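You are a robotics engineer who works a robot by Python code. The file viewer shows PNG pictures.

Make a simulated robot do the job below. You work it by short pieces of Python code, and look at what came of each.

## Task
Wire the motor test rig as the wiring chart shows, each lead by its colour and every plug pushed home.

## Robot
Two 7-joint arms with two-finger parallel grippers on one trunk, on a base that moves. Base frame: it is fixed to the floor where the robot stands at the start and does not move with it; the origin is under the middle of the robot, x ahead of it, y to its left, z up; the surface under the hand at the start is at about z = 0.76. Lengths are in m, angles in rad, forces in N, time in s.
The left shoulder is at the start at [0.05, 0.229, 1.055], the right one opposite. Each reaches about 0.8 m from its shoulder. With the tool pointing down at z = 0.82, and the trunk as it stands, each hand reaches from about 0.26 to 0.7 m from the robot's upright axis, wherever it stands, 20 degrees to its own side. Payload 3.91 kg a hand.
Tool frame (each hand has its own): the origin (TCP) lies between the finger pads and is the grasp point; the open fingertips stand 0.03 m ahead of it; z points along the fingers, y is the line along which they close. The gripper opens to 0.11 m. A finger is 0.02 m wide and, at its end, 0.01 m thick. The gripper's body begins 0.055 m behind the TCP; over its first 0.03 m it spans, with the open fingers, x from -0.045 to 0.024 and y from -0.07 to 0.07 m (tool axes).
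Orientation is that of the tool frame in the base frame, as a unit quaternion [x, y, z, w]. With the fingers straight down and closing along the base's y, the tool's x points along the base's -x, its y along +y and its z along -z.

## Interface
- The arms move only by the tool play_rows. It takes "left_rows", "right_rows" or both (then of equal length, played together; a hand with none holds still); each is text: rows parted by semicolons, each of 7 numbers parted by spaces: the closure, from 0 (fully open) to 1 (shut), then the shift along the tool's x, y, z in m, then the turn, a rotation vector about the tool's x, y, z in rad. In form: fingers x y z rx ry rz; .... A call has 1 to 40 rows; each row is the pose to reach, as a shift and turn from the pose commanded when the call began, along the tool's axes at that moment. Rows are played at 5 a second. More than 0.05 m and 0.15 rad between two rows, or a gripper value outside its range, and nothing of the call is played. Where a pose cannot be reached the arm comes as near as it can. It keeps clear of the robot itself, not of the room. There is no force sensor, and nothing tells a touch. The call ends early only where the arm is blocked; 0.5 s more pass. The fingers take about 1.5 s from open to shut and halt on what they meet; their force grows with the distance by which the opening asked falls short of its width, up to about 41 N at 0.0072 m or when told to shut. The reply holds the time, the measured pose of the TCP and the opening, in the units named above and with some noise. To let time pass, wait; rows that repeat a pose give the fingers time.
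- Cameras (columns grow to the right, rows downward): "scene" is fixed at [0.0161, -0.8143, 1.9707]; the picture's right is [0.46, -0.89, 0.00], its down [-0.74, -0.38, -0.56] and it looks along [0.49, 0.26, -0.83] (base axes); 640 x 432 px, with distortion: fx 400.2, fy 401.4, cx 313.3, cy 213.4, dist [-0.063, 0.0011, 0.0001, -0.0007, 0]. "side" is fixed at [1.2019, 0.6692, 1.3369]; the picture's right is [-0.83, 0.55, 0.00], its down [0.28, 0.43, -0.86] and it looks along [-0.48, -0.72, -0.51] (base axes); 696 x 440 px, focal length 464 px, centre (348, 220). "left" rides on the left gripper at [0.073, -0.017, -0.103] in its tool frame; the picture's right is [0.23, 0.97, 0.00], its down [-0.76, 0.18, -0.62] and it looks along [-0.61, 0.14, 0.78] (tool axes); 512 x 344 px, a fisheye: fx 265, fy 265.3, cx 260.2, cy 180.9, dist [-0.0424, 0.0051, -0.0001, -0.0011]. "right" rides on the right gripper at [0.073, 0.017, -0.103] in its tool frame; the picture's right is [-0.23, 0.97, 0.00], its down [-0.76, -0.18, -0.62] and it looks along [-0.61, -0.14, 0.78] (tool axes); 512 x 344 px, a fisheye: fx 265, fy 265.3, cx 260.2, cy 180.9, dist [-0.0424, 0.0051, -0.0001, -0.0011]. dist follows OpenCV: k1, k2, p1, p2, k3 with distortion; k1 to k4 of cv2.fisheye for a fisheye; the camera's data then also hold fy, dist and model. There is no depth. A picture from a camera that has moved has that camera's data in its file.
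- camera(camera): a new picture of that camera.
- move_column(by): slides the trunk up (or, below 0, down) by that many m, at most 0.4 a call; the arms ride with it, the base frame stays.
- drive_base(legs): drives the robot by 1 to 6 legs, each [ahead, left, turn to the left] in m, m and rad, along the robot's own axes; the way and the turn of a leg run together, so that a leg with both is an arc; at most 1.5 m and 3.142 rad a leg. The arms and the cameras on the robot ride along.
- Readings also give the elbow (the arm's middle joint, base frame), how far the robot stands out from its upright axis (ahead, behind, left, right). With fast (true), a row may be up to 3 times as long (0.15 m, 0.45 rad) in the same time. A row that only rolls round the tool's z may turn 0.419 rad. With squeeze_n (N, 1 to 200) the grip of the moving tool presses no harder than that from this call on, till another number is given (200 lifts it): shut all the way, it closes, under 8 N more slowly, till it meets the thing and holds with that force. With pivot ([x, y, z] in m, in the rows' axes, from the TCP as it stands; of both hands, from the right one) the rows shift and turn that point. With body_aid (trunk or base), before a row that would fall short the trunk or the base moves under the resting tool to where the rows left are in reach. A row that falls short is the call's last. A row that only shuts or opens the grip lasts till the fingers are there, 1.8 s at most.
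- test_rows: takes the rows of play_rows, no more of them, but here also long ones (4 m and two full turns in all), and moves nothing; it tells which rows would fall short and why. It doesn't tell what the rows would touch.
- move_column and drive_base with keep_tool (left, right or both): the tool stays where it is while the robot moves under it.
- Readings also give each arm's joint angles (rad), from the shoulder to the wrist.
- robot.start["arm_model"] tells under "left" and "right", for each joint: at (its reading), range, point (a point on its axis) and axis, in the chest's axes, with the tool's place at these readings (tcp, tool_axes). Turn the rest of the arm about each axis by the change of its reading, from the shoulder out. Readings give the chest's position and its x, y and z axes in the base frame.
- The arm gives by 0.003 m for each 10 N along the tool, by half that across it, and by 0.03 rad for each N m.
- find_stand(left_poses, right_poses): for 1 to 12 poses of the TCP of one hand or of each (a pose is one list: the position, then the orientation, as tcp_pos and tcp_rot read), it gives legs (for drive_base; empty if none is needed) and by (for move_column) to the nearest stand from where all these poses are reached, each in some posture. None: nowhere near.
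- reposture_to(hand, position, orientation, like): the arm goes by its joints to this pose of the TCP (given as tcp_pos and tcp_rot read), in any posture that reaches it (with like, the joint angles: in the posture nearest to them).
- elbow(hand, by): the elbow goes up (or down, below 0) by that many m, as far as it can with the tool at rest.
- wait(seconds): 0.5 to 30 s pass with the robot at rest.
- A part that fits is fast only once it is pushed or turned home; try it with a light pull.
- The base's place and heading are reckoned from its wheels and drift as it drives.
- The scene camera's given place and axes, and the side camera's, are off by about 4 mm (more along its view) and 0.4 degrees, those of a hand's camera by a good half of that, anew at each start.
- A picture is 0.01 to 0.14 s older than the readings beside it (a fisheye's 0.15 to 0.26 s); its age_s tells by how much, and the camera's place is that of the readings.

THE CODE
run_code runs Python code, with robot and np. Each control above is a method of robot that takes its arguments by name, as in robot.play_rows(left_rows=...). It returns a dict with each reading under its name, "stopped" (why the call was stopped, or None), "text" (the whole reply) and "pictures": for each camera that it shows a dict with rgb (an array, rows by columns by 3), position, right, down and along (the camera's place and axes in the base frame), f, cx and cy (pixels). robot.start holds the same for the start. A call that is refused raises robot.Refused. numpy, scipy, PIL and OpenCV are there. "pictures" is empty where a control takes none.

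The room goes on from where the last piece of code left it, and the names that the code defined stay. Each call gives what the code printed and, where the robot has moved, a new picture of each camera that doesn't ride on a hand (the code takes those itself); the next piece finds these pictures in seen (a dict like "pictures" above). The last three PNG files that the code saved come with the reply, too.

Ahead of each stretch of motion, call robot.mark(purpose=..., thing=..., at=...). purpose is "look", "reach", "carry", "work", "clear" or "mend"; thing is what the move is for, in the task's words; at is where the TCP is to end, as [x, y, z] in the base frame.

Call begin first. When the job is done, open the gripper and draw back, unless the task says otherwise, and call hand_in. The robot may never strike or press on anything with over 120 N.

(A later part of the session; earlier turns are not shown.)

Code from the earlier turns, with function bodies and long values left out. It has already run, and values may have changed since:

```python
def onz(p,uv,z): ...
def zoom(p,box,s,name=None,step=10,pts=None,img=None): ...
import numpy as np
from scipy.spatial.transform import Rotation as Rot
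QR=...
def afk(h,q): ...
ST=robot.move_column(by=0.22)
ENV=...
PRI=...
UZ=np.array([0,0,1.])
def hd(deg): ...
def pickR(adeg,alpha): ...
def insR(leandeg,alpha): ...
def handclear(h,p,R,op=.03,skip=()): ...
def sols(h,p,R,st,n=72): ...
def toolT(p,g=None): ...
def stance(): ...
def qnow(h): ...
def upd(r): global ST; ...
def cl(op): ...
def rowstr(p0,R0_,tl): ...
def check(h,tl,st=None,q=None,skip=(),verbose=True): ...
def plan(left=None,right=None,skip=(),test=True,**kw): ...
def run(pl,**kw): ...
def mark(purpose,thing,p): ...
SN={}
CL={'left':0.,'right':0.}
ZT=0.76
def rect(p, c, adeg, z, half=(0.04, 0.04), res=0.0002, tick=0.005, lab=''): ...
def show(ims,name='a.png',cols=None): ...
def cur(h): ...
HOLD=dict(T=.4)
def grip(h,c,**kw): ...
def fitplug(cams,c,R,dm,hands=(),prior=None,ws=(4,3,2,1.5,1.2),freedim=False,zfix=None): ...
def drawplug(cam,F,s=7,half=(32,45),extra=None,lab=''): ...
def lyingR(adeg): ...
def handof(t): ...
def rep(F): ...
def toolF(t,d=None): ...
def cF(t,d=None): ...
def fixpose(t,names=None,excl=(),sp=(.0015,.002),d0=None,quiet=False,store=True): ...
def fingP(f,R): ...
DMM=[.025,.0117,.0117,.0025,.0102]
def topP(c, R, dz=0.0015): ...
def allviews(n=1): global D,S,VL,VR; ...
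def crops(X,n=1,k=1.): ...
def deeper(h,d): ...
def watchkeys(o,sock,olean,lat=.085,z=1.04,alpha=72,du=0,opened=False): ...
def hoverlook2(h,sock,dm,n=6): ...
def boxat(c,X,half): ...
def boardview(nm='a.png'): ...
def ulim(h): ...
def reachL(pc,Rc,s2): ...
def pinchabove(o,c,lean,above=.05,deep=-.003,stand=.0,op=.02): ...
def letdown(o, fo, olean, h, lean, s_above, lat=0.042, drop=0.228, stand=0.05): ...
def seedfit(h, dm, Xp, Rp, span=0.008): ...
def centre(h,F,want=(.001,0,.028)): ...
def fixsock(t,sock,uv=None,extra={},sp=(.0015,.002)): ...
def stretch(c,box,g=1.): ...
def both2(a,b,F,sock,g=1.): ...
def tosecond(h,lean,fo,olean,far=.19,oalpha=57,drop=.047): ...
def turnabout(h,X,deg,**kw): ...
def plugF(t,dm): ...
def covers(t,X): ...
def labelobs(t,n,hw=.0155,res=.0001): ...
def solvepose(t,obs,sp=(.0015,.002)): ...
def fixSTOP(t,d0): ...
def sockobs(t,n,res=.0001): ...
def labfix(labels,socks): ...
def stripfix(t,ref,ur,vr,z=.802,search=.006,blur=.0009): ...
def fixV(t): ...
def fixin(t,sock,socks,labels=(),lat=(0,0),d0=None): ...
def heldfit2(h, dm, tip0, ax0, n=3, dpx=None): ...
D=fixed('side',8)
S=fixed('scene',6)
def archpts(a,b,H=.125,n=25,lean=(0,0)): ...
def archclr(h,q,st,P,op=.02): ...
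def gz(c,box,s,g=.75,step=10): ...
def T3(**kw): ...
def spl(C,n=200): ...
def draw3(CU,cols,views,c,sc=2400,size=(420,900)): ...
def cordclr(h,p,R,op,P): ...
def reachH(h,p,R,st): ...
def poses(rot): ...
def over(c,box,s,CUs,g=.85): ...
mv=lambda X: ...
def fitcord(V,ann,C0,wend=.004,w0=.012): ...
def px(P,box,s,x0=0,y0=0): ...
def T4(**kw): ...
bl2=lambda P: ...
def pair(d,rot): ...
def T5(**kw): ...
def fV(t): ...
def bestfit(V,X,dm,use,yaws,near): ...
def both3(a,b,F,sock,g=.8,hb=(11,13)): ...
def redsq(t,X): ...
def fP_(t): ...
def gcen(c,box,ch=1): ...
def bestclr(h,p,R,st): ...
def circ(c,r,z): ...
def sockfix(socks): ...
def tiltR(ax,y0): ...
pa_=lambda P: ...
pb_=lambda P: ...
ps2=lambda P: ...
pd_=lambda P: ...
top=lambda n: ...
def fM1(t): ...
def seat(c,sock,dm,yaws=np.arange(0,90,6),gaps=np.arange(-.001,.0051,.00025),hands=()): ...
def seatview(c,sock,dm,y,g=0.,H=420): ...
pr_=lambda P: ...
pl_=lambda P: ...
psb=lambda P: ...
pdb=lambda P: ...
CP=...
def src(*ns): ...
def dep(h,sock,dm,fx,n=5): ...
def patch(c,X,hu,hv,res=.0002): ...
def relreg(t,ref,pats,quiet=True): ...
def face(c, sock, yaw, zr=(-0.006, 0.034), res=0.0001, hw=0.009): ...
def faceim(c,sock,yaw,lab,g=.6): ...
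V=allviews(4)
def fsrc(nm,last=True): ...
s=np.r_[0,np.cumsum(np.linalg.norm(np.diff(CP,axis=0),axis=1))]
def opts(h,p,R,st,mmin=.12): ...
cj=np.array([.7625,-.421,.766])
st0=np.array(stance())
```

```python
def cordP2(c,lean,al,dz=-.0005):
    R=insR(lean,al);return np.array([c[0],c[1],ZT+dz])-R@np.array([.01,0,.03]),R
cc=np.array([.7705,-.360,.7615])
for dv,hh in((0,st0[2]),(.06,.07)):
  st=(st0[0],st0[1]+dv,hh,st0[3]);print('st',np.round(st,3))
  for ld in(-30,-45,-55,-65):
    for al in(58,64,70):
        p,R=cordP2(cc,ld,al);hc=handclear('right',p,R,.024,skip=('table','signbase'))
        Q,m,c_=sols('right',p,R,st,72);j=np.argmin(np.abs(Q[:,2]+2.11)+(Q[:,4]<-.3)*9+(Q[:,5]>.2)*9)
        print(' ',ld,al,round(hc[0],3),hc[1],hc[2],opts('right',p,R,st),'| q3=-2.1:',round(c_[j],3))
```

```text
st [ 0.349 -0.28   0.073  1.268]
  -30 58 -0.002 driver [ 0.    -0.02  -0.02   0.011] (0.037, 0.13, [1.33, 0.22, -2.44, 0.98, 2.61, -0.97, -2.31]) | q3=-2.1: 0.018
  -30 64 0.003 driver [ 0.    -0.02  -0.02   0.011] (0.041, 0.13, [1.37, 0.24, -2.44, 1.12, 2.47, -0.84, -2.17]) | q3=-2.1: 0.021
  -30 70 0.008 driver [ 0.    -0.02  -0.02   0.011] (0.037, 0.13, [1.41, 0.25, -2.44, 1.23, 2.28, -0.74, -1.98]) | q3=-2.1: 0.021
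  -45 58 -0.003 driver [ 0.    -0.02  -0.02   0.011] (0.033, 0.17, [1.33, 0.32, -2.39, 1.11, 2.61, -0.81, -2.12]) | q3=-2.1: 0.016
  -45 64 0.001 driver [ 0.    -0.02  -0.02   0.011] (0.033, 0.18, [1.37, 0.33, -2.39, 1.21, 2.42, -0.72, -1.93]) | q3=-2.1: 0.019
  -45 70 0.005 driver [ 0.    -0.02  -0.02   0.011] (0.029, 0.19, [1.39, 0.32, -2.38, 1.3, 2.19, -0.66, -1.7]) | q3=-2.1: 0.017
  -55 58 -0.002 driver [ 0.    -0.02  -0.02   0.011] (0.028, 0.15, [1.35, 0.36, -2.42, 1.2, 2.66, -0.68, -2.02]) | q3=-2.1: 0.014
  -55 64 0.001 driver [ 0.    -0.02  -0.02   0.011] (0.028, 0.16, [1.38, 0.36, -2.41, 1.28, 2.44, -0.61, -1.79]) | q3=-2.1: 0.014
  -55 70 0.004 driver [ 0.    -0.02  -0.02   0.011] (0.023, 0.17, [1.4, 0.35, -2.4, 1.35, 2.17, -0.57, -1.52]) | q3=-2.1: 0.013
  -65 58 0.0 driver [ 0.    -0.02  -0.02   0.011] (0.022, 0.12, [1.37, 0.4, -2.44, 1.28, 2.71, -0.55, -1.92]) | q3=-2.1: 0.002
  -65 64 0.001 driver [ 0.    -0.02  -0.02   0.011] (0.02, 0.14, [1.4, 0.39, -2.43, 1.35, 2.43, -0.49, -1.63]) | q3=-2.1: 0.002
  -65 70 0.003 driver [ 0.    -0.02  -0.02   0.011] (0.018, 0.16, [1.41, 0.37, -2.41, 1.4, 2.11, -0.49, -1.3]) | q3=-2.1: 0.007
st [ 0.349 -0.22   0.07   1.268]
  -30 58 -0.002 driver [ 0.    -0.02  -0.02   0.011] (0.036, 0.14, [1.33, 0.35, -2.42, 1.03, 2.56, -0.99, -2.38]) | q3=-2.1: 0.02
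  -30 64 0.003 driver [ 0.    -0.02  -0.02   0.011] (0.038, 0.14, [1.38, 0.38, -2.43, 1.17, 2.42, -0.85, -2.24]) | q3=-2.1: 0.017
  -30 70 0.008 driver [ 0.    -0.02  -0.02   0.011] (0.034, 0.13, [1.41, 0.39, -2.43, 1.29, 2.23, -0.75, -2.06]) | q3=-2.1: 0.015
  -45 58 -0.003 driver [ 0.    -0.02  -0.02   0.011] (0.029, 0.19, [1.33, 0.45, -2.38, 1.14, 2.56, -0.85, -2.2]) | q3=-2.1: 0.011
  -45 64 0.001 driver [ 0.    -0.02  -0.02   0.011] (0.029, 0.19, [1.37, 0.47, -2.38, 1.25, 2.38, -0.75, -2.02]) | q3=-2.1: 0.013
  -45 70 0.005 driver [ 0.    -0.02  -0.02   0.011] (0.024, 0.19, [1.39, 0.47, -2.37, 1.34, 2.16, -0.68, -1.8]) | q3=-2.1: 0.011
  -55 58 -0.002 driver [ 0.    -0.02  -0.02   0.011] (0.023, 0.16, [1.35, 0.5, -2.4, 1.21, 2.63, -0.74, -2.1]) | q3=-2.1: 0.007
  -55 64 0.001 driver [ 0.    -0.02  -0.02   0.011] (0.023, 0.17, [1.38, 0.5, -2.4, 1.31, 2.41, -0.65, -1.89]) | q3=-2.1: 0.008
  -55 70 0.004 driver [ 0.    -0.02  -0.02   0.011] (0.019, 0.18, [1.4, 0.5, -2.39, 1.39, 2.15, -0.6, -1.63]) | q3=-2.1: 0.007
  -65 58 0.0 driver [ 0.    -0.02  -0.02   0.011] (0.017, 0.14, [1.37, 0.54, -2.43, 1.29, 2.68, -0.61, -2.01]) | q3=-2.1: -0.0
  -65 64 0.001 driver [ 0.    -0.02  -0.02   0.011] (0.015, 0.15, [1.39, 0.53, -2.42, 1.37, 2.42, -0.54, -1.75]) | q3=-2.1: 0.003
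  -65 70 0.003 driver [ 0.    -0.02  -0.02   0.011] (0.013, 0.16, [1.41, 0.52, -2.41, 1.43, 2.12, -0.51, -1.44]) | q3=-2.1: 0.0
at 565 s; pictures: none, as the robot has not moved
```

```python
print({k:v for k,v in ST.items() if 'trunk' in k or 'travel' in k or 'stands' in k})
for cc in([.7705,-.372,.7615],[.768,-.388,.7615]):
 for dz in(0,.04):
  st=(st0[0],st0[1],st0[2],st0[3]+dz);print(cc,'st',np.round(st,3))
  for ld in(-35,-45,-55):
    for al in(60,66):
        p,R=cordP2(cc,ld,al);hc=handclear('right',p,R,.03,skip=('table','signbase'))
        Q,m,c_=sols('right',p,R,st,72);j=np.argmin(np.abs(Q[:,2]+2.2)+(Q[:,4]<-.3)*9+(Q[:,5]>.2)*9)
        print(' ',ld,al,round(hc[0],3),hc[1],opts('right',p,R,st),'| q3=-2.2:',round(c_[j],3))
```

```text
{'trunk travel left (down, up)': [-0.487, 0.016], 'stands out': [0.585, 0.295, 0.478, 0.378]}
[0.7705, -0.372, 0.7615] st [ 0.349 -0.28   0.073  1.268]
  -35 60 -0.002 driver (0.036, 0.18, [1.33, 0.3, -2.38, 1.08, 2.51, -0.89, -2.19]) | q3=-2.2: 0.025
  -35 66 0.002 driver (0.036, 0.18, [1.37, 0.32, -2.38, 1.2, 2.33, -0.78, -2.02]) | q3=-2.2: 0.027
  -45 60 -0.002 driver (0.033, 0.16, [1.35, 0.34, -2.41, 1.16, 2.56, -0.78, -2.09]) | q3=-2.2: 0.024
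  -45 66 0.001 driver (0.033, 0.16, [1.38, 0.35, -2.4, 1.26, 2.36, -0.69, -1.89]) | q3=-2.2: 0.024
  -55 60 0.001 driver (0.029, 0.14, [1.37, 0.38, -2.43, 1.23, 2.61, -0.66, -1.98]) | q3=-2.2: 0.014
  -55 66 0.001 driver (0.026, 0.14, [1.4, 0.38, -2.42, 1.32, 2.37, -0.59, -1.74]) | q3=-2.2: 0.014
[0.7705, -0.372, 0.7615] st [ 0.349 -0.28   0.073  1.308]
  -35 60 -0.002 driver (0.034, 0.2, [1.21, 0.24, -2.37, 0.89, 2.53, -0.92, -2.27]) | q3=-2.2: 0.025
  -35 66 0.002 driver (0.034, 0.2, [1.25, 0.26, -2.37, 1.03, 2.36, -0.79, -2.1]) | q3=-2.2: 0.026
  -45 60 -0.002 driver (0.031, 0.18, [1.23, 0.29, -2.39, 0.98, 2.6, -0.8, -2.17]) | q3=-2.2: 0.023
  -45 66 0.001 driver (0.031, 0.18, [1.26, 0.3, -2.38, 1.1, 2.4, -0.7, -1.97]) | q3=-2.2: 0.024
  -55 60 0.001 driver (0.027, 0.16, [1.25, 0.33, -2.41, 1.07, 2.65, -0.68, -2.06]) | q3=-2.2: 0.019
  -55 66 0.001 driver (0.025, 0.16, [1.28, 0.33, -2.4, 1.16, 2.42, -0.59, -1.83]) | q3=-2.2: 0.019
[0.768, -0.388, 0.7615] st [ 0.349 -0.28   0.073  1.268]
  -35 60 0.009 driver (0.037, 0.16, [1.35, 0.33, -2.4, 1.11, 2.52, -0.88, -2.22]) | q3=-2.2: 0.026
  -35 66 0.01 driver (0.036, 0.16, [1.38, 0.35, -2.4, 1.23, 2.34, -0.77, -2.05]) | q3=-2.2: 0.027
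  -45 60 0.01 board (0.033, 0.14, [1.37, 0.38, -2.43, 1.18, 2.58, -0.77, -2.12]) | q3=-2.2: 0.019
  -45 66 0.01 fin2 (0.031, 0.14, [1.4, 0.38, -2.42, 1.28, 2.38, -0.68, -1.92]) | q3=-2.2: 0.018
  -55 60 0.006 fin2 (0.023, 0.2, [1.35, 0.45, -2.37, 1.25, 2.51, -0.68, -1.95]) | q3=-2.2: 0.015
  -55 66 0.003 fin2 (0.025, 0.12, [1.41, 0.41, -2.44, 1.34, 2.39, -0.58, -1.77]) | q3=-2.2: 0.014
[0.768, -0.388, 0.7615] st [ 0.349 -0.28   0.073  1.308]
  -35 60 0.009 driver (0.034, 0.18, [1.22, 0.28, -2.38, 0.93, 2.54, -0.9, -2.3]) | q3=-2.2: 0.026
  -35 66 0.01 driver (0.034, 0.18, [1.26, 0.3, -2.39, 1.07, 2.37, -0.78, -2.13]) | q3=-2.2: 0.026
  -45 60 0.01 board (0.03, 0.16, [1.24, 0.32, -2.41, 1.01, 2.61, -0.79, -2.2]) | q3=-2.2: 0.023
  -45 66 0.01 fin2 (0.029, 0.16, [1.28, 0.33, -2.4, 1.12, 2.41, -0.68, -2.0]) | q3=-2.2: 0.023
  -55 60 0.006 fin2 (0.027, 0.14, [1.26, 0.36, -2.43, 1.09, 2.67, -0.67, -2.1]) | q3=-2.2: 0.013
  -55 66 0.003 fin2 (0.023, 0.14, [1.29, 0.36, -2.42, 1.18, 2.44, -0.58, -1.87]) | q3=-2.2: 0.014
at 565 s; pictures: none, as the robot has not moved
```

```python
THING='purple lead, loose jaw end'
cc=np.array([.768,-.385,.7615]);LD,AL=-40,65
pp,Rp=cordP2(cc,LD,AL);ph=pp-Rp[:,2]*.075
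p,R=cur('right')
k=[dict(p=[.832,-.36,.965],R=insR(-75,71),v=.12,w=.55,c=cl(.03)),dict(p=ph+[.008,-.005,.03],R=Rp,v=.1,w=.55),dict(p=ph,v=.07),HOLD]
pl=plan(right=k,test=True)
pl2=plan(right=k[:-1]+[dict(p=pp,v=.05)],test=False,skip=('table','signbase'))
```

```text
right rows 19 err 0.0002 arm 0.059 sign row 16 hand 0.034 sign row 0 margin 0.46 j3 qend [ 1.32  0.6  -1.96  1.34  1.97 -1.06 -1.81]
arms apart 0.161 row 0; tips 0.215..0.391 end 0.391
test: every row is in reach
right rows 25 err 0.0003 arm 0.011 sign row 23 hand 0.008 driver row 20 margin 0.46 j3 qend [ 1.18  0.5  -1.99  1.24  1.94 -0.94 -1.83]
arms apart 0.161 row 0; tips 0.215..0.423 end 0.423
at 565 s; pictures: scene, side
```

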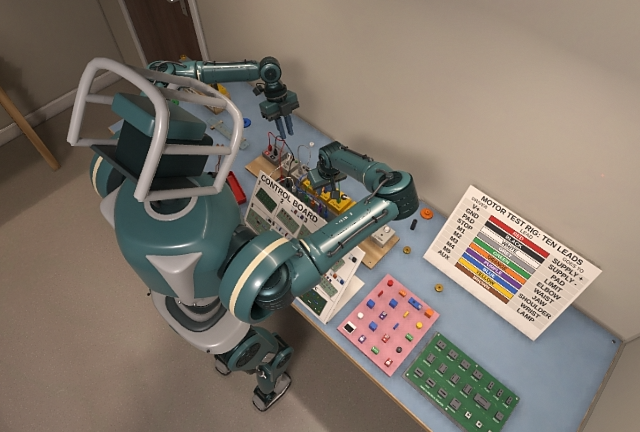

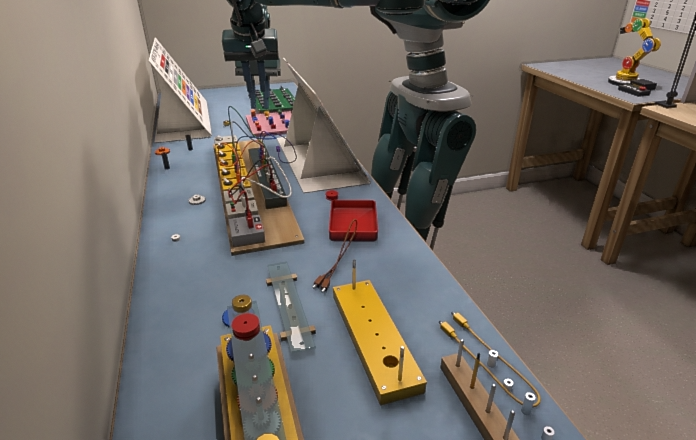

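```python
mark('mend',THING,pp);run(pl)
V=allviews(4);fixpose(VR);V['r']=cF(VR)
show([zoom(SN[VR],(0,0,512,344),2,None,50)],'a.png',1)
show([rect(V['r'],[.768,-.385],0,.7615,half=(.05,.08),res=.0002,tick=.01)],'b.png')
show([zoom(D,(215,0,345,200),4.5,None,20)],'c.png')
```

```text
["right joints allow a turn about the tool's z of: [5.061, -1.222]"]
right off target [ 0.1  0.1 -0.5] mm [-0.0018  0.0007 -0.0033] q [ 1.32  0.6  -1.97  1.35  1.97 -1.05 -1.81] op 0.0296
R528 fix [-0.8 -0.8  0.1 -0.7 -1.3  1.8] {'wrist': 0.05, 'jaw': 0.04, 'M5': 0.07, 'AUX': 0.05}
at 569 s; pictures: scene, side, a.png, b.png, c.png
```

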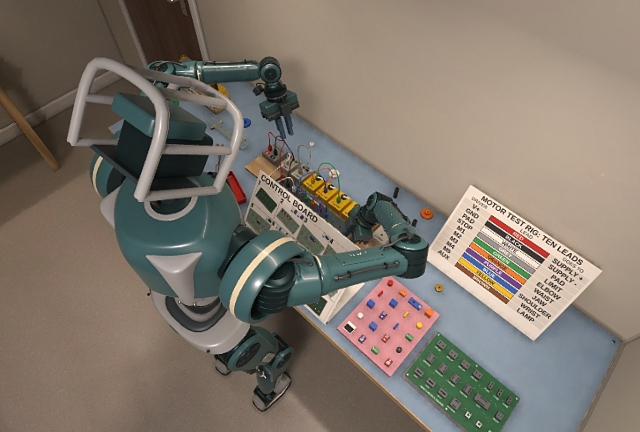

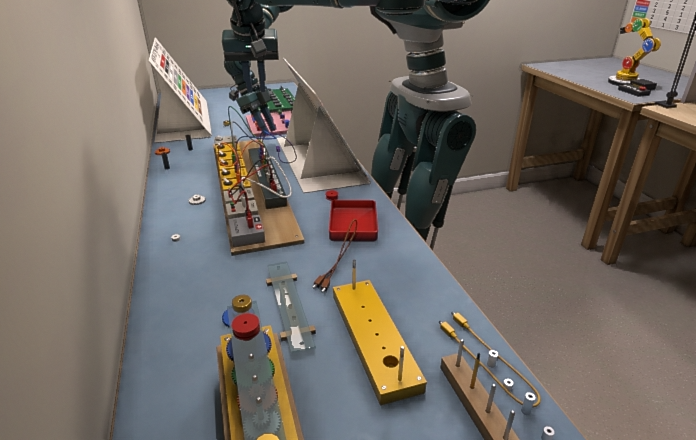

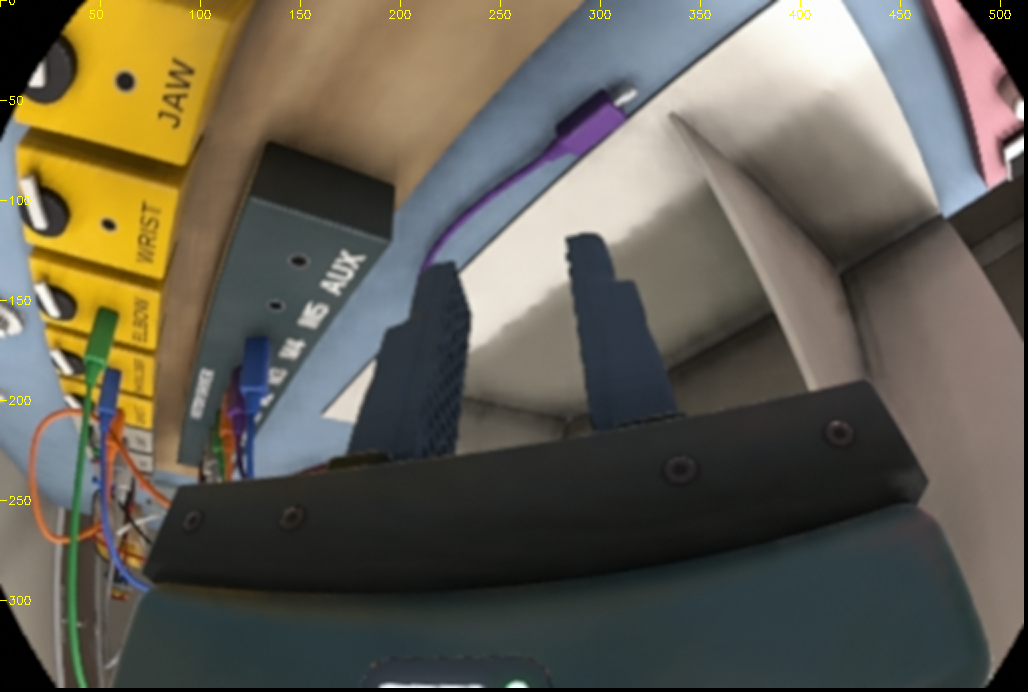

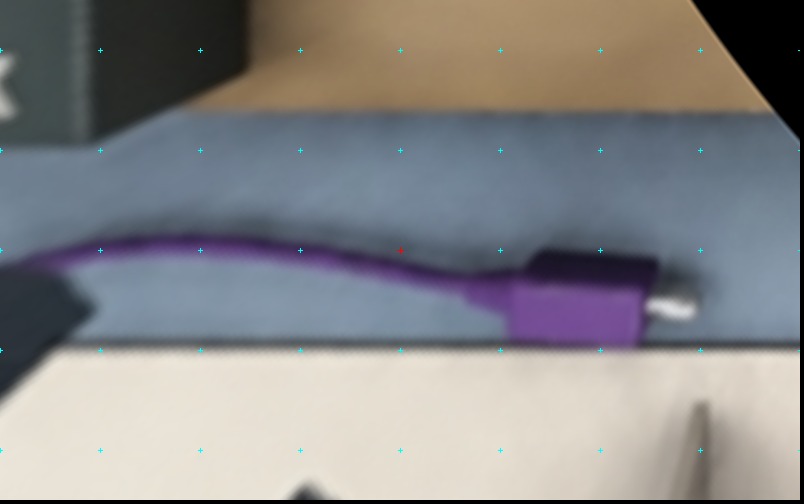

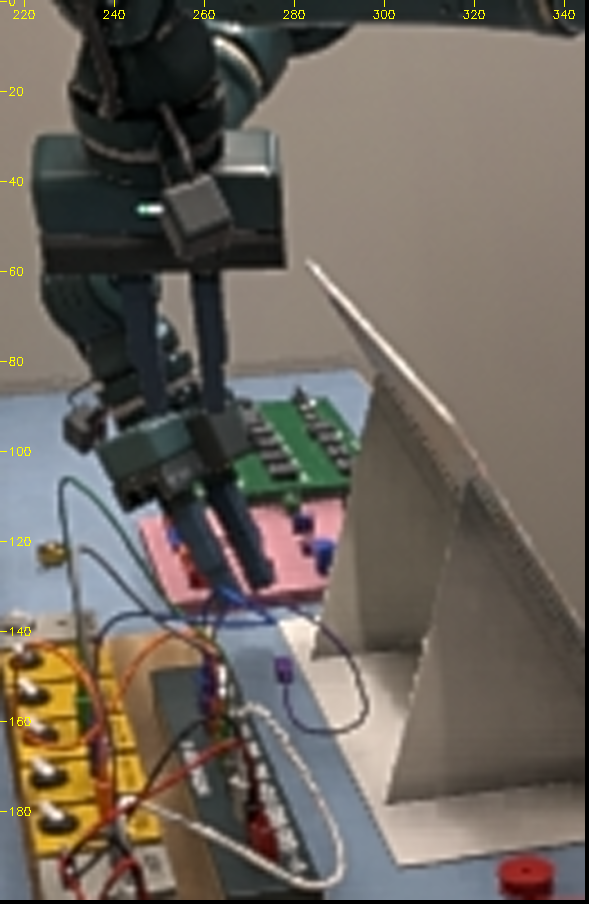

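```python
Fl=fitplug([V['r'],V['d']],[.7625,-.4235,ZT+.00585],lyingR(-95),DMM,[handof(VL),handof(VR)],prior=[.003,.003,.0002,.1,.1,.1]);rep(Fl)
show([drawplug(V['r'],Fl,9,(36,28)),drawplug(V['d'],Fl,20,(10,12))])
ad=np.degrees(np.arctan2(Fl['ax'][1],Fl['ax'][0]));print(ad,Fl['c'],ZT)
def rollpose(c,ad,tu,tv,op=.0117,dz=.0005):
    a=hd(ad);R=Rot.from_rotvec(a*np.radians(-tu)).as_matrix()@pickR(ad,tv)
    if R[0,2]>0: R=Rot.from_rotvec(a*np.radians(tu)).as_matrix()@pickR(ad,tv)
    y=R[:,1];zz=np.cross(a,y);zz*=np.sign(zz@R[:,2])
    # plug centre on the mid-plane, under the middle of the finger end
    p=np.array(c)-R[:,2]*.03
    low=min((p+R@np.array([sx*.01,sy*(op/2+.01),.03]))[2] for sx in(-1,1) for sy in(-1,1))
    p=p+zz*(low-ZT-dz)/(-zz[2]);return p,R
for tu in(12,16,20,24):
    for tv in(-10,0,8):
        p,R=rollpose(Fl['c'],ad,tu,tv);hc=handclear('right',p,R,.021,skip=('table','signbase'))
        Q,m,c_=sols('right',p,R,st0,72);j=np.argmin(np.abs(Q[:,2]+2.2)+(Q[:,4]<-.3)*9+(Q[:,5]>.2)*9)
        print(tu,tv,'plug in tool',(R.T@(Fl['c']-p)*1e3).round(1),round(hc[0],3),hc[1],opts('right',p,R,st0),'| q3=-2.2:',round(c_[j],3))
```

```text
c [ 0.7612 -0.4239  0.7659] tip [ 0.7603 -0.4466  0.766 ] ax [-0.039 -0.999  0.006] y [0.04  0.004 0.999] sd [0.15 0.14 0.18] [0.019 0.016 0.022] dm [25.  11.7 11.7  2.5 10.2] rms 0.26 n 28
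-92.21061658452197 [ 0.7612 -0.4239  0.7659] 0.76
12 -10 plug in tool [-0.1  0.  29.6] -0.002 fin2 (0.021, 0.18, [1.42, 0.5, -2.39, 1.43, 1.98, -0.66, -0.78]) | q3=-2.2: 0.013
12 0 plug in tool [-0.   0.  27.9] -0.001 fin2 (0.027, 0.15, [1.44, 0.38, -2.42, 1.4, 1.87, -0.77, -0.6]) | q3=-2.2: 0.015
12 8 plug in tool [ 0.1 -0.  29.3] 0.009 fin2 (0.026, 0.19, [1.41, 0.32, -2.37, 1.36, 1.76, -0.92, -0.5]) | q3=-2.2: 0.02
16 -10 plug in tool [ 0.1 -0.  30.7] 0.006 fin2 (0.028, 0.19, [1.4, 0.47, -2.37, 1.35, 2.11, -0.73, -0.89]) | q3=-2.2: 0.021
16 0 plug in tool [-0.  0. 29.] 0.007 fin2 (0.034, 0.16, [1.42, 0.36, -2.41, 1.32, 1.99, -0.84, -0.72]) | q3=-2.2: 0.027
16 8 plug in tool [-0.  -0.  30.4] 0.01 board (0.036, 0.12, [1.43, 0.26, -2.45, 1.28, 1.96, -0.93, -0.64]) | q3=-2.2: 0.028
20 -10 plug in tool [ 0.3  0.  31.8] 0.008 board (0.036, 0.2, [1.38, 0.45, -2.36, 1.27, 2.21, -0.82, -0.98]) | q3=-2.2: 0.026
20 0 plug in tool [ 0.  -0.  30.1] 0.008 board (0.041, 0.17, [1.4, 0.34, -2.4, 1.24, 2.1, -0.91, -0.83]) | q3=-2.2: 0.032
20 8 plug in tool [-0.2 -0.  31.4] 0.008 board (0.043, 0.13, [1.41, 0.24, -2.44, 1.2, 2.06, -1.0, -0.74]) | q3=-2.2: 0.031
24 -10 plug in tool [ 0.5 -0.  32.9] 0.006 board (0.043, 0.13, [1.39, 0.39, -2.44, 1.18, 2.39, -0.88, -1.1]) | q3=-2.2: 0.029
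24 0 plug in tool [-0.  -0.  31.2] 0.006 board (0.044, 0.18, [1.37, 0.32, -2.39, 1.14, 2.19, -1.0, -0.92]) | q3=-2.2: 0.034
24 8 plug in tool [-0.4 -0.  32.6] 0.006 board (0.046, 0.14, [1.38, 0.22, -2.43, 1.1, 2.14, -1.08, -0.84]) | q3=-2.2: 0.031
at 569 s; pictures: a.png
```

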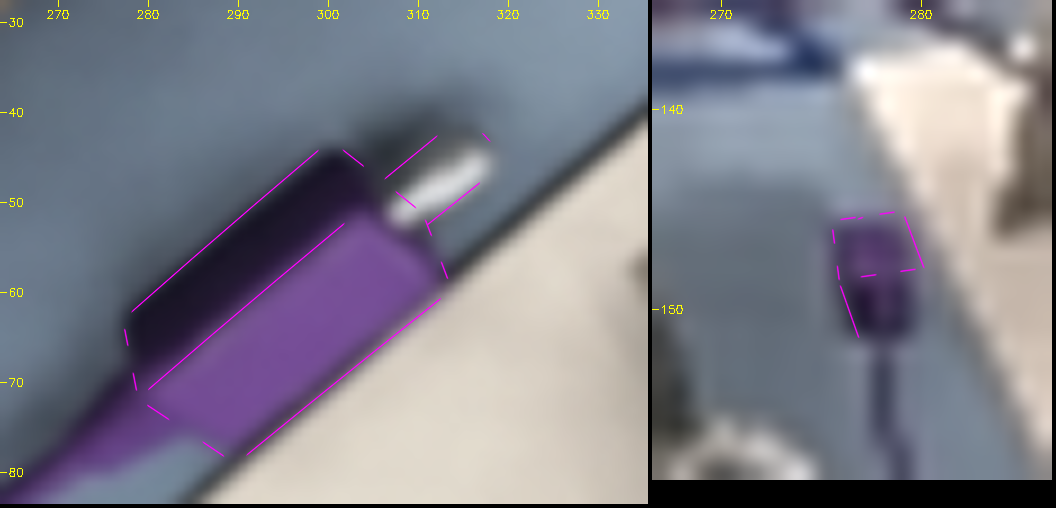

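```python
cg=Fl['c']+[0,.002,0]
pg,Rg=rollpose(cg,ad,18,0,op=.0117,dz=.0007)
print(pg,Rg.round(3))
k=[dict(p=pg-Rg[:,2]*.06,R=Rg,c=cl(.022),v=.08,w=.55),dict(p=pg-Rg[:,2]*.022,v=.06),HOLD]
pl=plan(right=k,test=False,skip=('table','signbase'))
Q,m,c_=sols('right',*cur('right'),st0,72)
for q,mm in zip(Q,m):
    if q[4]>0 and -2.45<q[2]<-1.9: print(q.round(2),round(mm,2),'elbow z',round(afk('right',q)[2][2],3))
```

```text
[ 0.7704 -0.4222  0.7941] [[-0.039 -0.95  -0.309]
 [-0.999  0.037  0.012]
 [ 0.     0.309 -0.951]]
right rows 18 err 0.0002 arm 0.043 sign row 14 hand 0.024 fin2 row 15 margin 0.36 j3 qend [ 1.37  0.44 -2.2   1.32  1.87 -1.01 -0.71]
arms apart 0.288 row 10; tips 0.392..0.438 end 0.438
[ 1.53  0.47 -2.37  1.34  2.35 -0.86 -1.97] 0.2 elbow z -0.025
[ 1.49  0.5  -2.28  1.34  2.25 -0.9  -1.92] 0.29 elbow z -0.036
[ 1.44  0.54 -2.18  1.34  2.16 -0.95 -1.88] 0.38 elbow z -0.048
[ 1.39  0.56 -2.09  1.34  2.07 -0.99 -1.85] 0.48 elbow z -0.06
[ 1.33  0.59 -1.99  1.34  1.99 -1.04 -1.82] 0.58 elbow z -0.072
at 569 s; pictures: none, as the robot has not moved
```

```python
mark('mend',THING,pg);run(pl)
V=allviews(4);fixpose(VR);V['r']=cF(VR)
F2=fitplug([V['r']],Fl['c'],Fl['R'],DMM,[(*toolF(VR),ST['right_opening'])],prior=[.002,.002,.0001,.02,.02,.02]);rep(F2)
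p,R=toolF(VR);print('plug in tool',(R.T@(F2['c']-p)*1e3).round(1))
show([zoom(SN[VR],(0,0,512,344),1.6,None,50),drawplug(V['r'],F2,8,(36,34))])
show([zoom(D,(215,0,345,200),4.5,None,20)],'b.png')
check('right',[(*cur('right'),CL['right'])]);
```

```text
["right joints allow a turn about the tool's z of: [3.84, -2.269]"]
right off target [1.8 0.  1.3] mm [0.0029 0.0001 0.0076] q [ 1.34  0.47 -2.15  1.33  1.83 -1.05 -0.71] op 0.0224
R529 fix [-1.  -0.3 -1.1  0.1  0.3 -0.1] {'lamp': 0.01}
c [ 0.7622 -0.4236  0.7659] tip [ 0.7628 -0.4463  0.7657] ax [ 0.027 -1.    -0.005] y [ 0.038 -0.004  0.999] sd [0.11 0.14 0.1 ] [0.016 0.009 0.016] dm [25.  11.7 11.7  2.5 10.2] rms 0.25 n 12
plug in tool [ 1.4 -0.3 51.9]
right rows 1 err 0.0001 arm 0.042 sign row 0 hand 0.026 fin2 row 0 margin 0.42 j3 qend [ 1.34  0.46 -2.14  1.31  1.83 -1.06 -0.71]
at 573 s; pictures: scene, side, a.png, b.png
```

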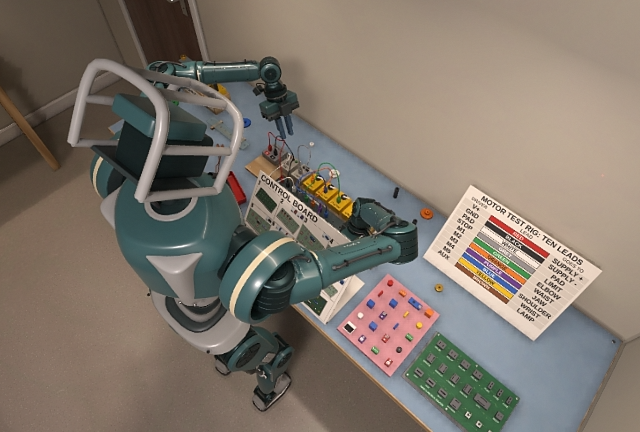

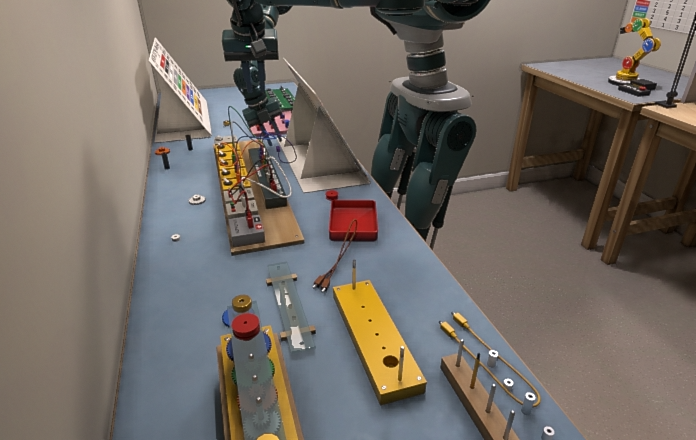

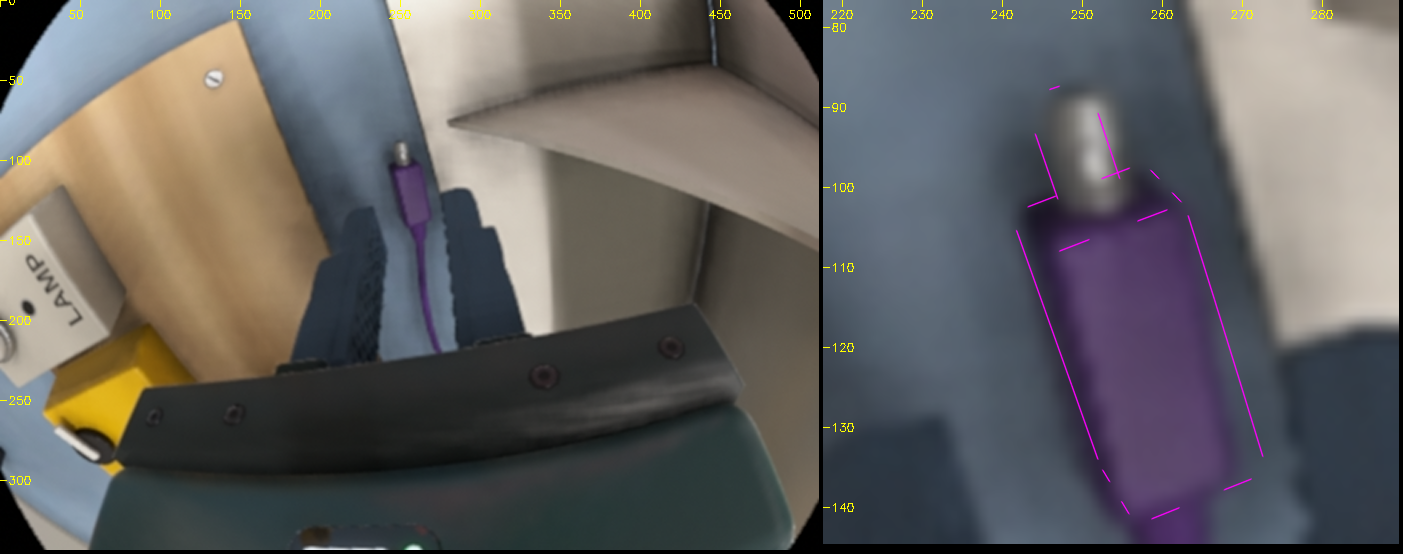

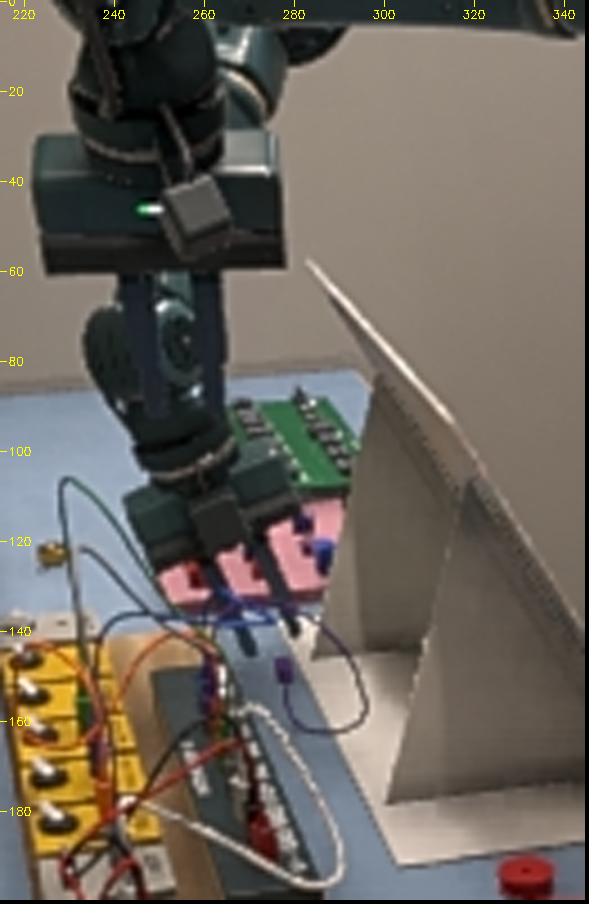

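```python
p,R=toolF(VR);d=pg-p;print((d*1e3).round(1),(R.T@d*1e3).round(1))
p0,R0_=cur('right');z=R0_[:,2]
rows=[(p0+d*.25,R0_,cl(.022)),(p0+d*.6,R0_,cl(.022)),(p0+d*.87,R0_,cl(.021)),(p0+d-z*.0008,R0_,cl(.018)),(p0+d,R0_,cl(.015))]
print(check('right',rows,skip=('table','signbase'))['arm'])
r=upd(robot.play_rows(right_rows=rowstr(p0,R0_,rows)));CL['right']=cl(.015);print(r['stopped'],r['right_opening'],(cur('right')[0]-p0)*1e3)
grip('right',1.0)
V=allviews(4)
show([zoom(SN[VR],(130,40,390,230),3.4,None,20),zoom(D,(235,80,315,170),7,None,20)])
```

```text
[ -7.6   0.5 -21.2] [-0.2  0.7 22.5]
right rows 5 err 0.0001 arm 0.027 sign row 4 hand 0.011 board row 3 margin 0.41 j3 qend [ 1.3   0.44 -2.15  1.28  1.82 -1.02 -0.72]
0.02667639672381119
None 0.0147 [ -6.6913   0.4541 -21.8   ]
right opening 0.0114 t 575.1
at 575 s; pictures: scene, side, a.png
```

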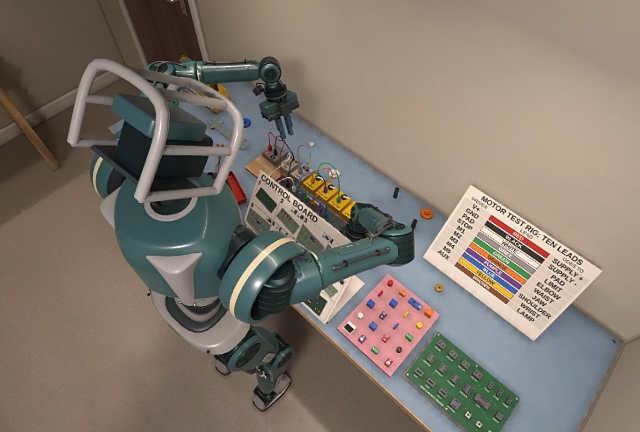

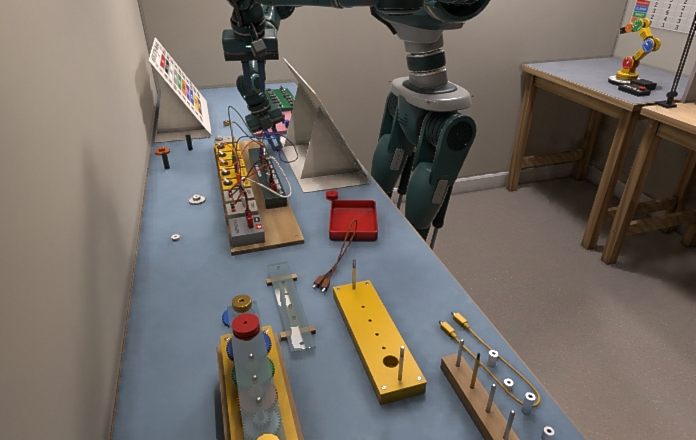

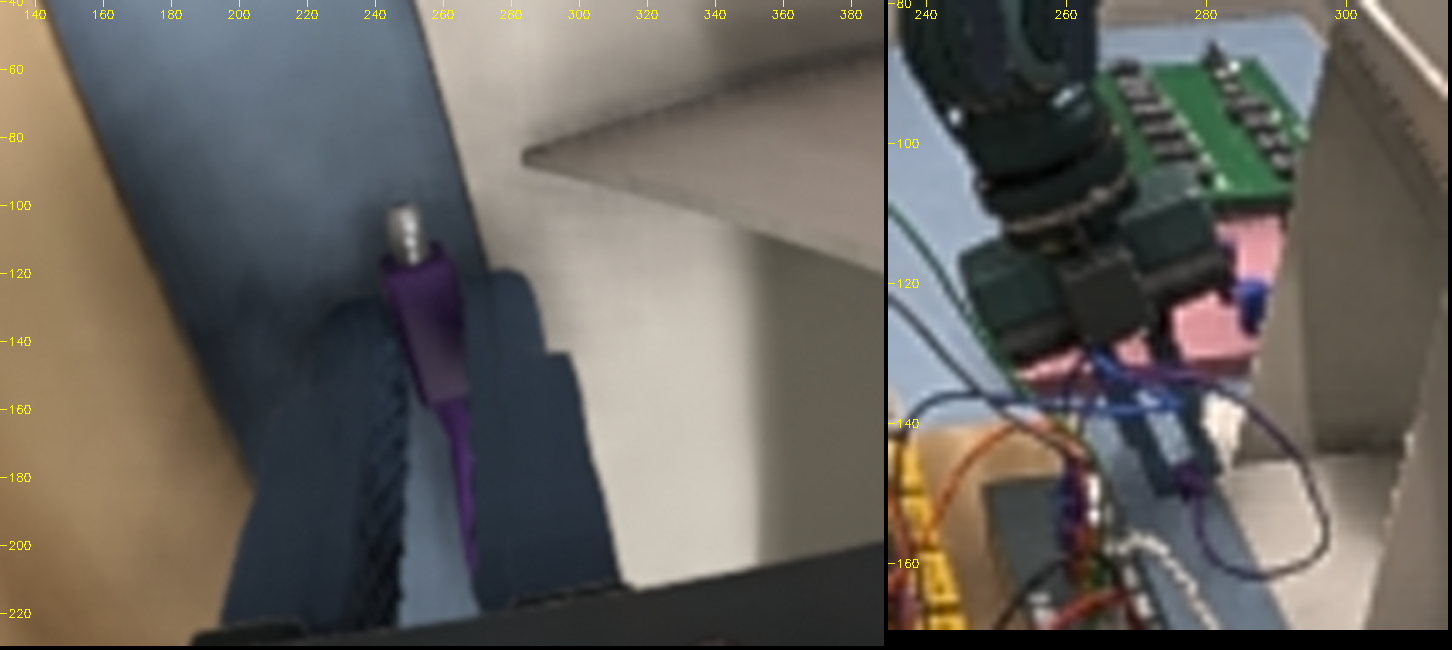

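```python
p,R=cur('right');CIN=np.array([.002,0,.029])
def plugat(c,R): return np.asarray(c)-R@CIN
RH=insR(-92,40);cH=np.array([.865,-.412,.99]);pH=plugat(cH,RH)
pin=cH-RH[:,0]*.047;print('pinch point',pin)
RL=insR(88,65);fL=pin-RL[:,2]*.085
kr=[dict(p=p-R[:,2]*.05+UZ*.005,v=.08),dict(p=plugat([.815,-.42,.90],insR(-85,68)),R=insR(-85,68),v=.13),dict(p=pH,R=RH,v=.12),HOLD]
kl=[dict(T=.8),dict(p=fingP(fL+[0,.09,.0],RL),R=RL,v=.15,c=cl(.03)),dict(p=fingP(fL,RL),v=.09),HOLD]
pl=plan(left=kl,right=kr,test=True,skip=('table','signbase'))
```

```text
pinch point [ 0.8661 -0.3818  1.026 ]
left rows 20 err 0.0001 arm 0.198 sign row 17 hand 0.124 sign row 5 margin 0.51 j2 qend [ 1.65  0.1  -1.58  1.16  1.91 -1.25 -0.66]
right rows 20 err 0.0001 arm 0.028 sign row 0 hand 0.015 fin2 row 0 margin 0.42 j3 qend [ 1.35  0.97 -1.68  1.52  2.35 -0.87 -1.35]
arms apart 0.116 row 17; tips 0.133..0.449 end 0.133
test: every row is in reach
at 575 s; pictures: scene, side
```

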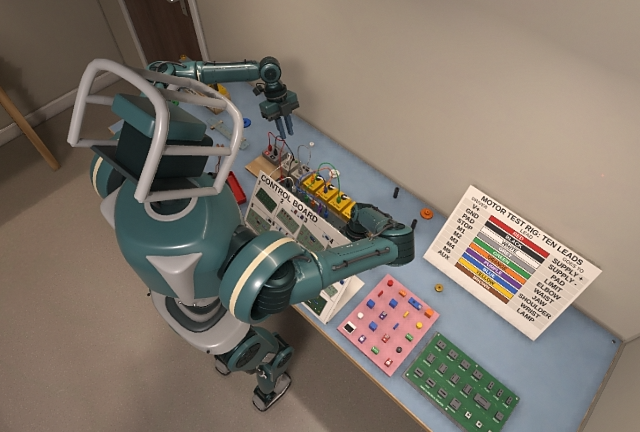

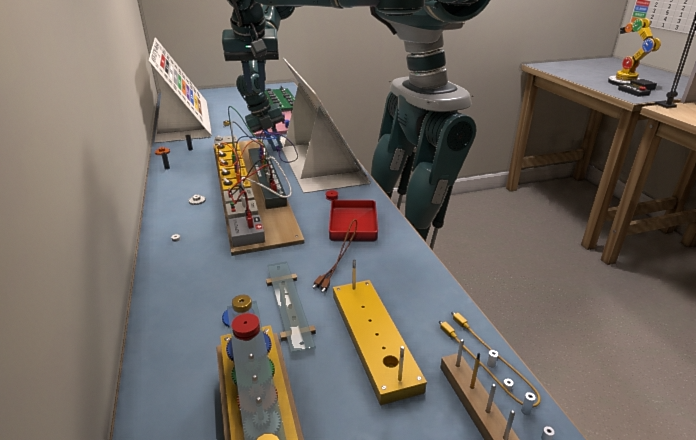

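```python
mark('mend',THING,pH);run(pl)
V=crops(pin,2,1.6)
show([zoom(SN[VL],(0,0,512,344),1.6,None,50),zoom(SN[VR],(0,0,512,344),1.6,None,50),zoom(S,(240,90,420,260),3.4,None,20),zoom(D,(185,20,345,210),3.1,None,20)],'b.png',2)
```

```text
["left joints allow a turn about the tool's z of: [2.269, -4.014]", "right joints allow a turn about the tool's z of: [4.538, -1.745]"]
left off target [-2.6 -1.  -2.4] mm [ 0.0032  0.0018 -0.0014] q [ 1.65  0.1  -1.58  1.17  1.9  -1.25 -0.65] op 0.0295
right off target [-2.5  0.2 -3. ] mm [-0.0023  0.001  -0.0013] q [ 1.33  0.98 -1.67  1.53  2.34 -0.86 -1.34] op 0.0106
at 579 s; pictures: scene, side, a.png, b.png
```

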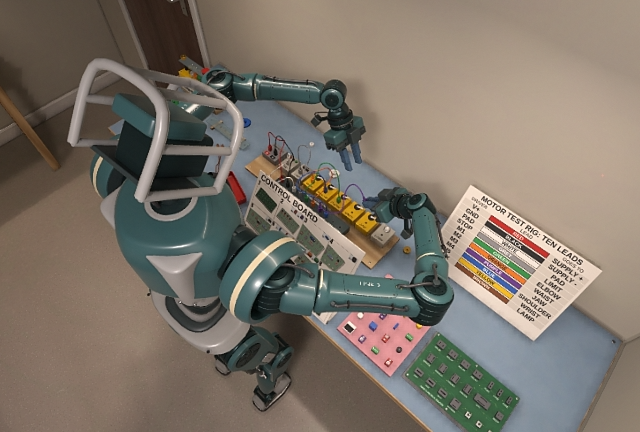

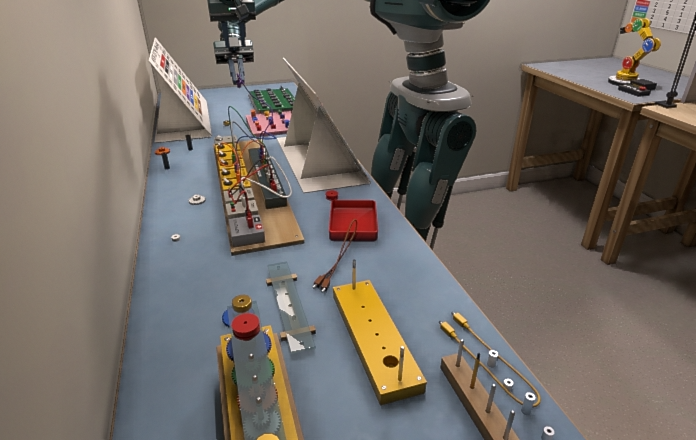

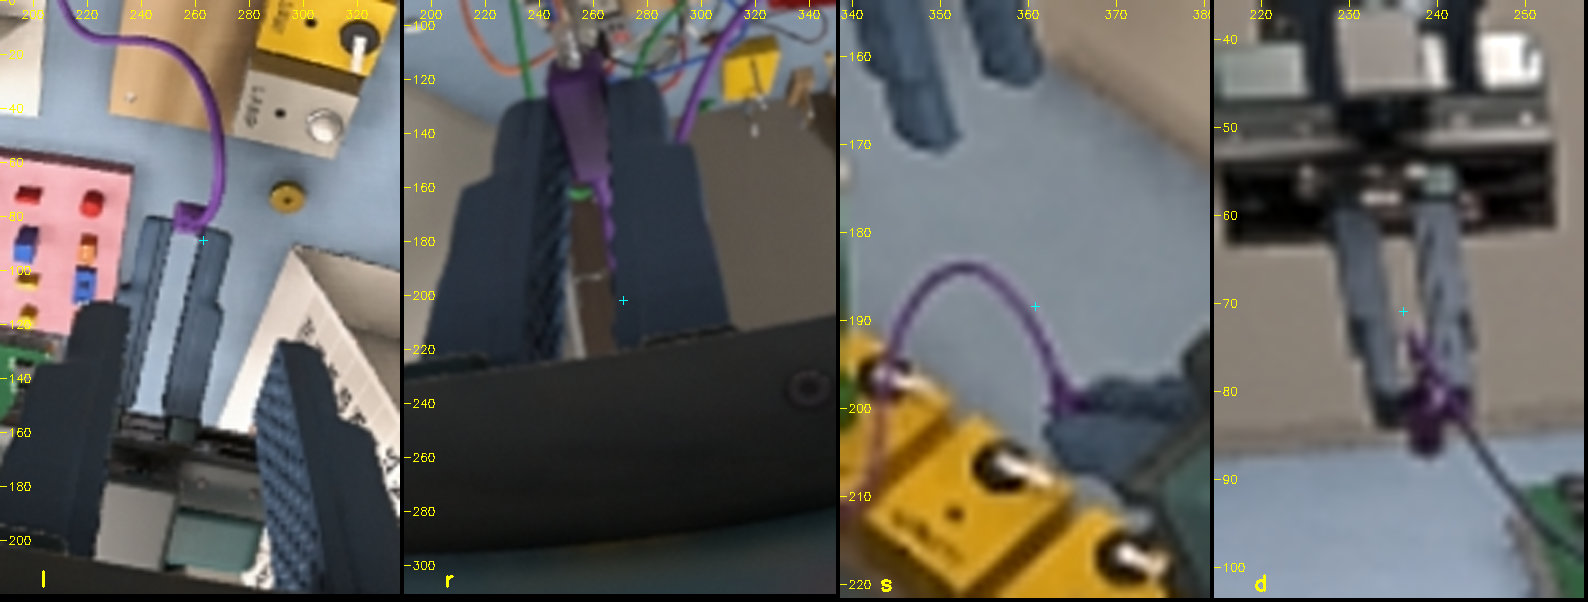

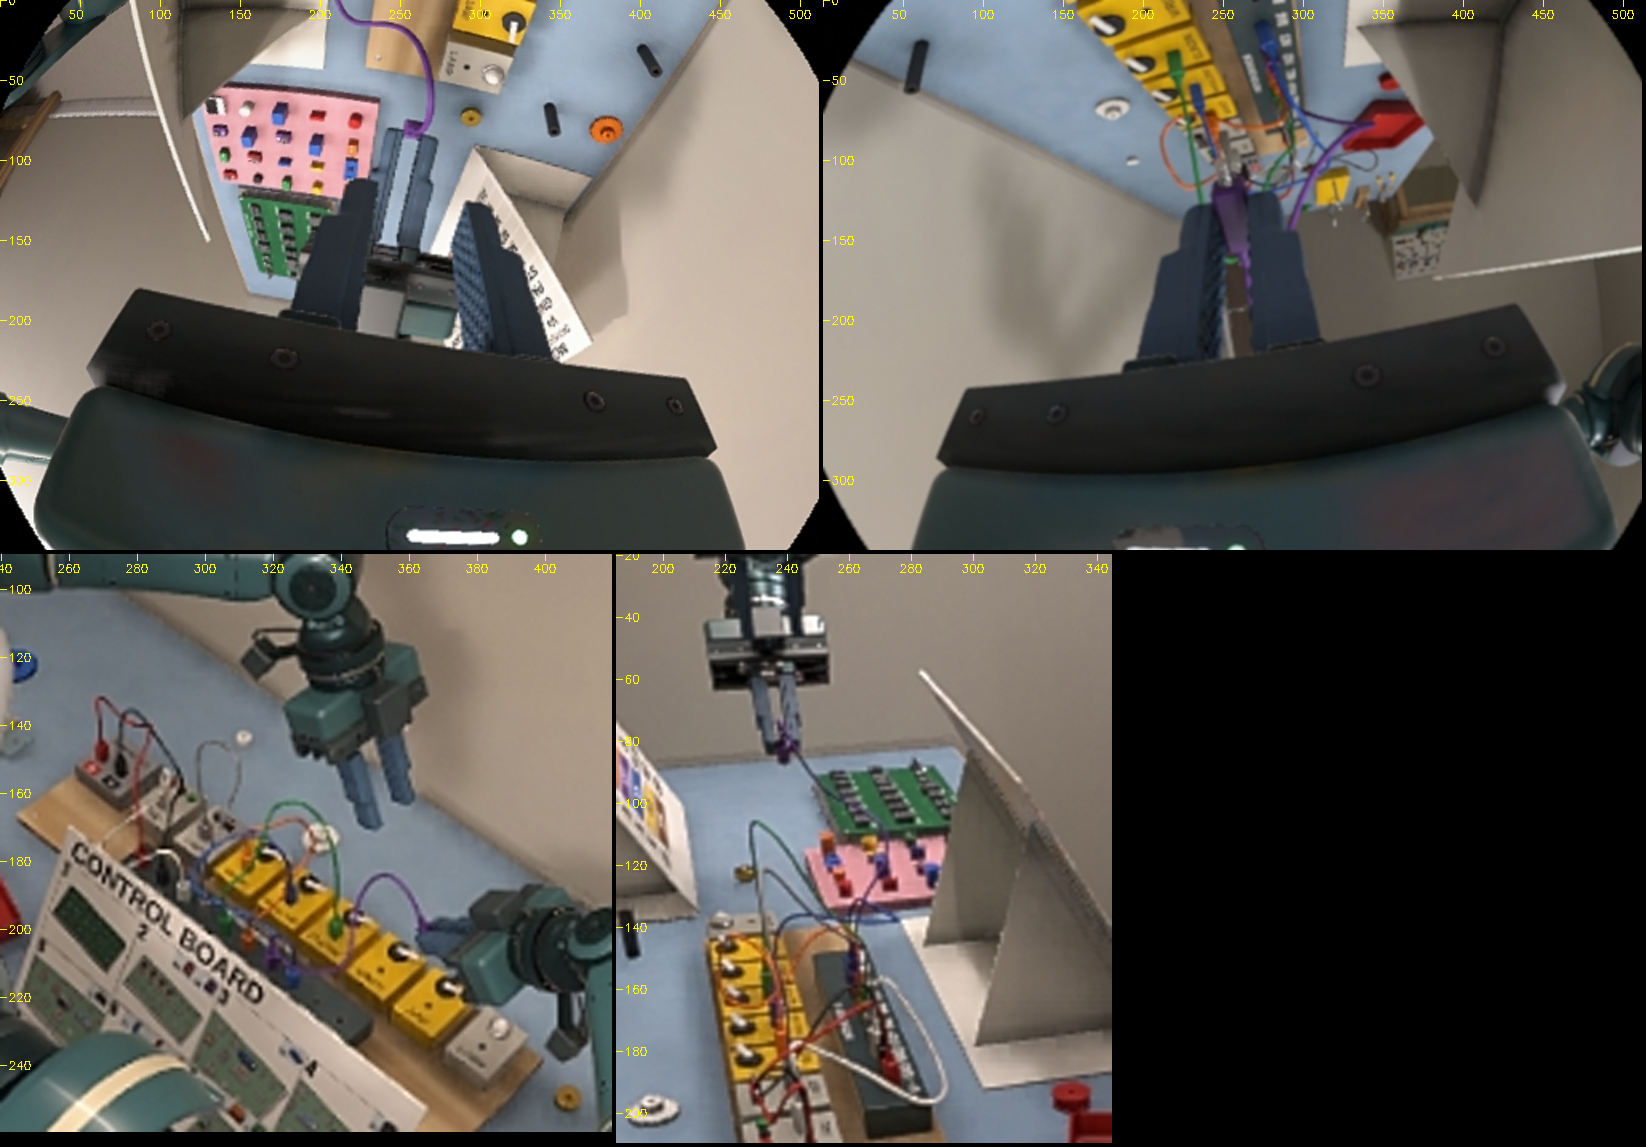

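```python
pr_,Rr_=toolT(SN[VR]);cpl=pr_+Rr_@CIN;back=cpl-Rr_[:,0]*.0205
ann=dict(l=[(266,80),(269.5,66),(269,50),(265,35),(257,22),(245,16),(230,15),(218,12),(211,0)],
 s=[(363.3,196),(361,192),(357.5,186.5),(353,183.7),(348.5,186),(345,191),(343.5,197),(343,205),(340,211),(334,213),(326,210)],
 d=[(237.5,74),(243,82),(250,91),(260,101),(269,110),(271,118),(266,128)],r=[(264,180),(266,190),(291,142),(303,112),(318,91),(338,78),(315,76),(295,68)])
C0=[back,back-Rr_[:,0]*.025,[.866,-.35,1.025],[.855,-.325,.995],[.82,-.32,.96],[.79,-.30,.925],[.80,-.27,.89],[.826,-.25,.865],[.834,-.245,.835]]
CP=fitcord(V,ann,C0,wend=.002,w0=.02);s=np.r_[0,np.cumsum(np.linalg.norm(np.diff(CP,axis=0),axis=1))];print(s[-1],cpl)
for a_ in np.arange(0,.12,.01): i=np.searchsorted(s,a_);print(round(a_,2),CP[i].round(4),((CP[i+1]-CP[i])/np.linalg.norm(CP[i+1]-CP[i])).round(2))
show([over(V['l'],(190,0,320,130),4,{'p':CP}),over(V['s'],(305,165,385,230),8,{'p':CP}),over(V['d'],(220,60,290,160),5.2,{'p':CP}),over(V['r'],(230,30,370,220),2.7,{'p':CP})])
```

```text
cost 15.0
0.3496569923362892 [ 0.8625 -0.4119  0.987 ]
0.0 [ 0.8633 -0.3985  1.0023] [0.27 0.75 0.6 ]
0.01 [ 0.866  -0.3907  1.0084] [0.23 0.79 0.57]
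0.02 [ 0.8679 -0.3821  1.0141] [0.12 0.86 0.5 ]
0.03 [ 0.8686 -0.3729  1.0188] [-0.01  0.92  0.39]
0.04 [ 0.868  -0.3637  1.022 ] [-0.12  0.97  0.23]
0.05 [ 0.8664 -0.3544  1.0231] [-0.24  0.97 -0.09]
0.06 [ 0.8633 -0.3454  1.0197] [-0.35  0.68 -0.65]
0.07 [ 0.8596 -0.3403  1.0113] [-0.35  0.27 -0.89]
0.08 [ 0.8562 -0.3385  1.0027] [-0.37  0.08 -0.92]
0.09 [ 0.8521 -0.3383  0.993 ] [-0.41 -0.06 -0.91]
0.1 [ 0.8483 -0.3392  0.9849] [-0.45 -0.17 -0.87]
0.11 [ 0.8427 -0.3419  0.9751] [-0.53 -0.31 -0.79]
at 579 s; pictures: a.png
```

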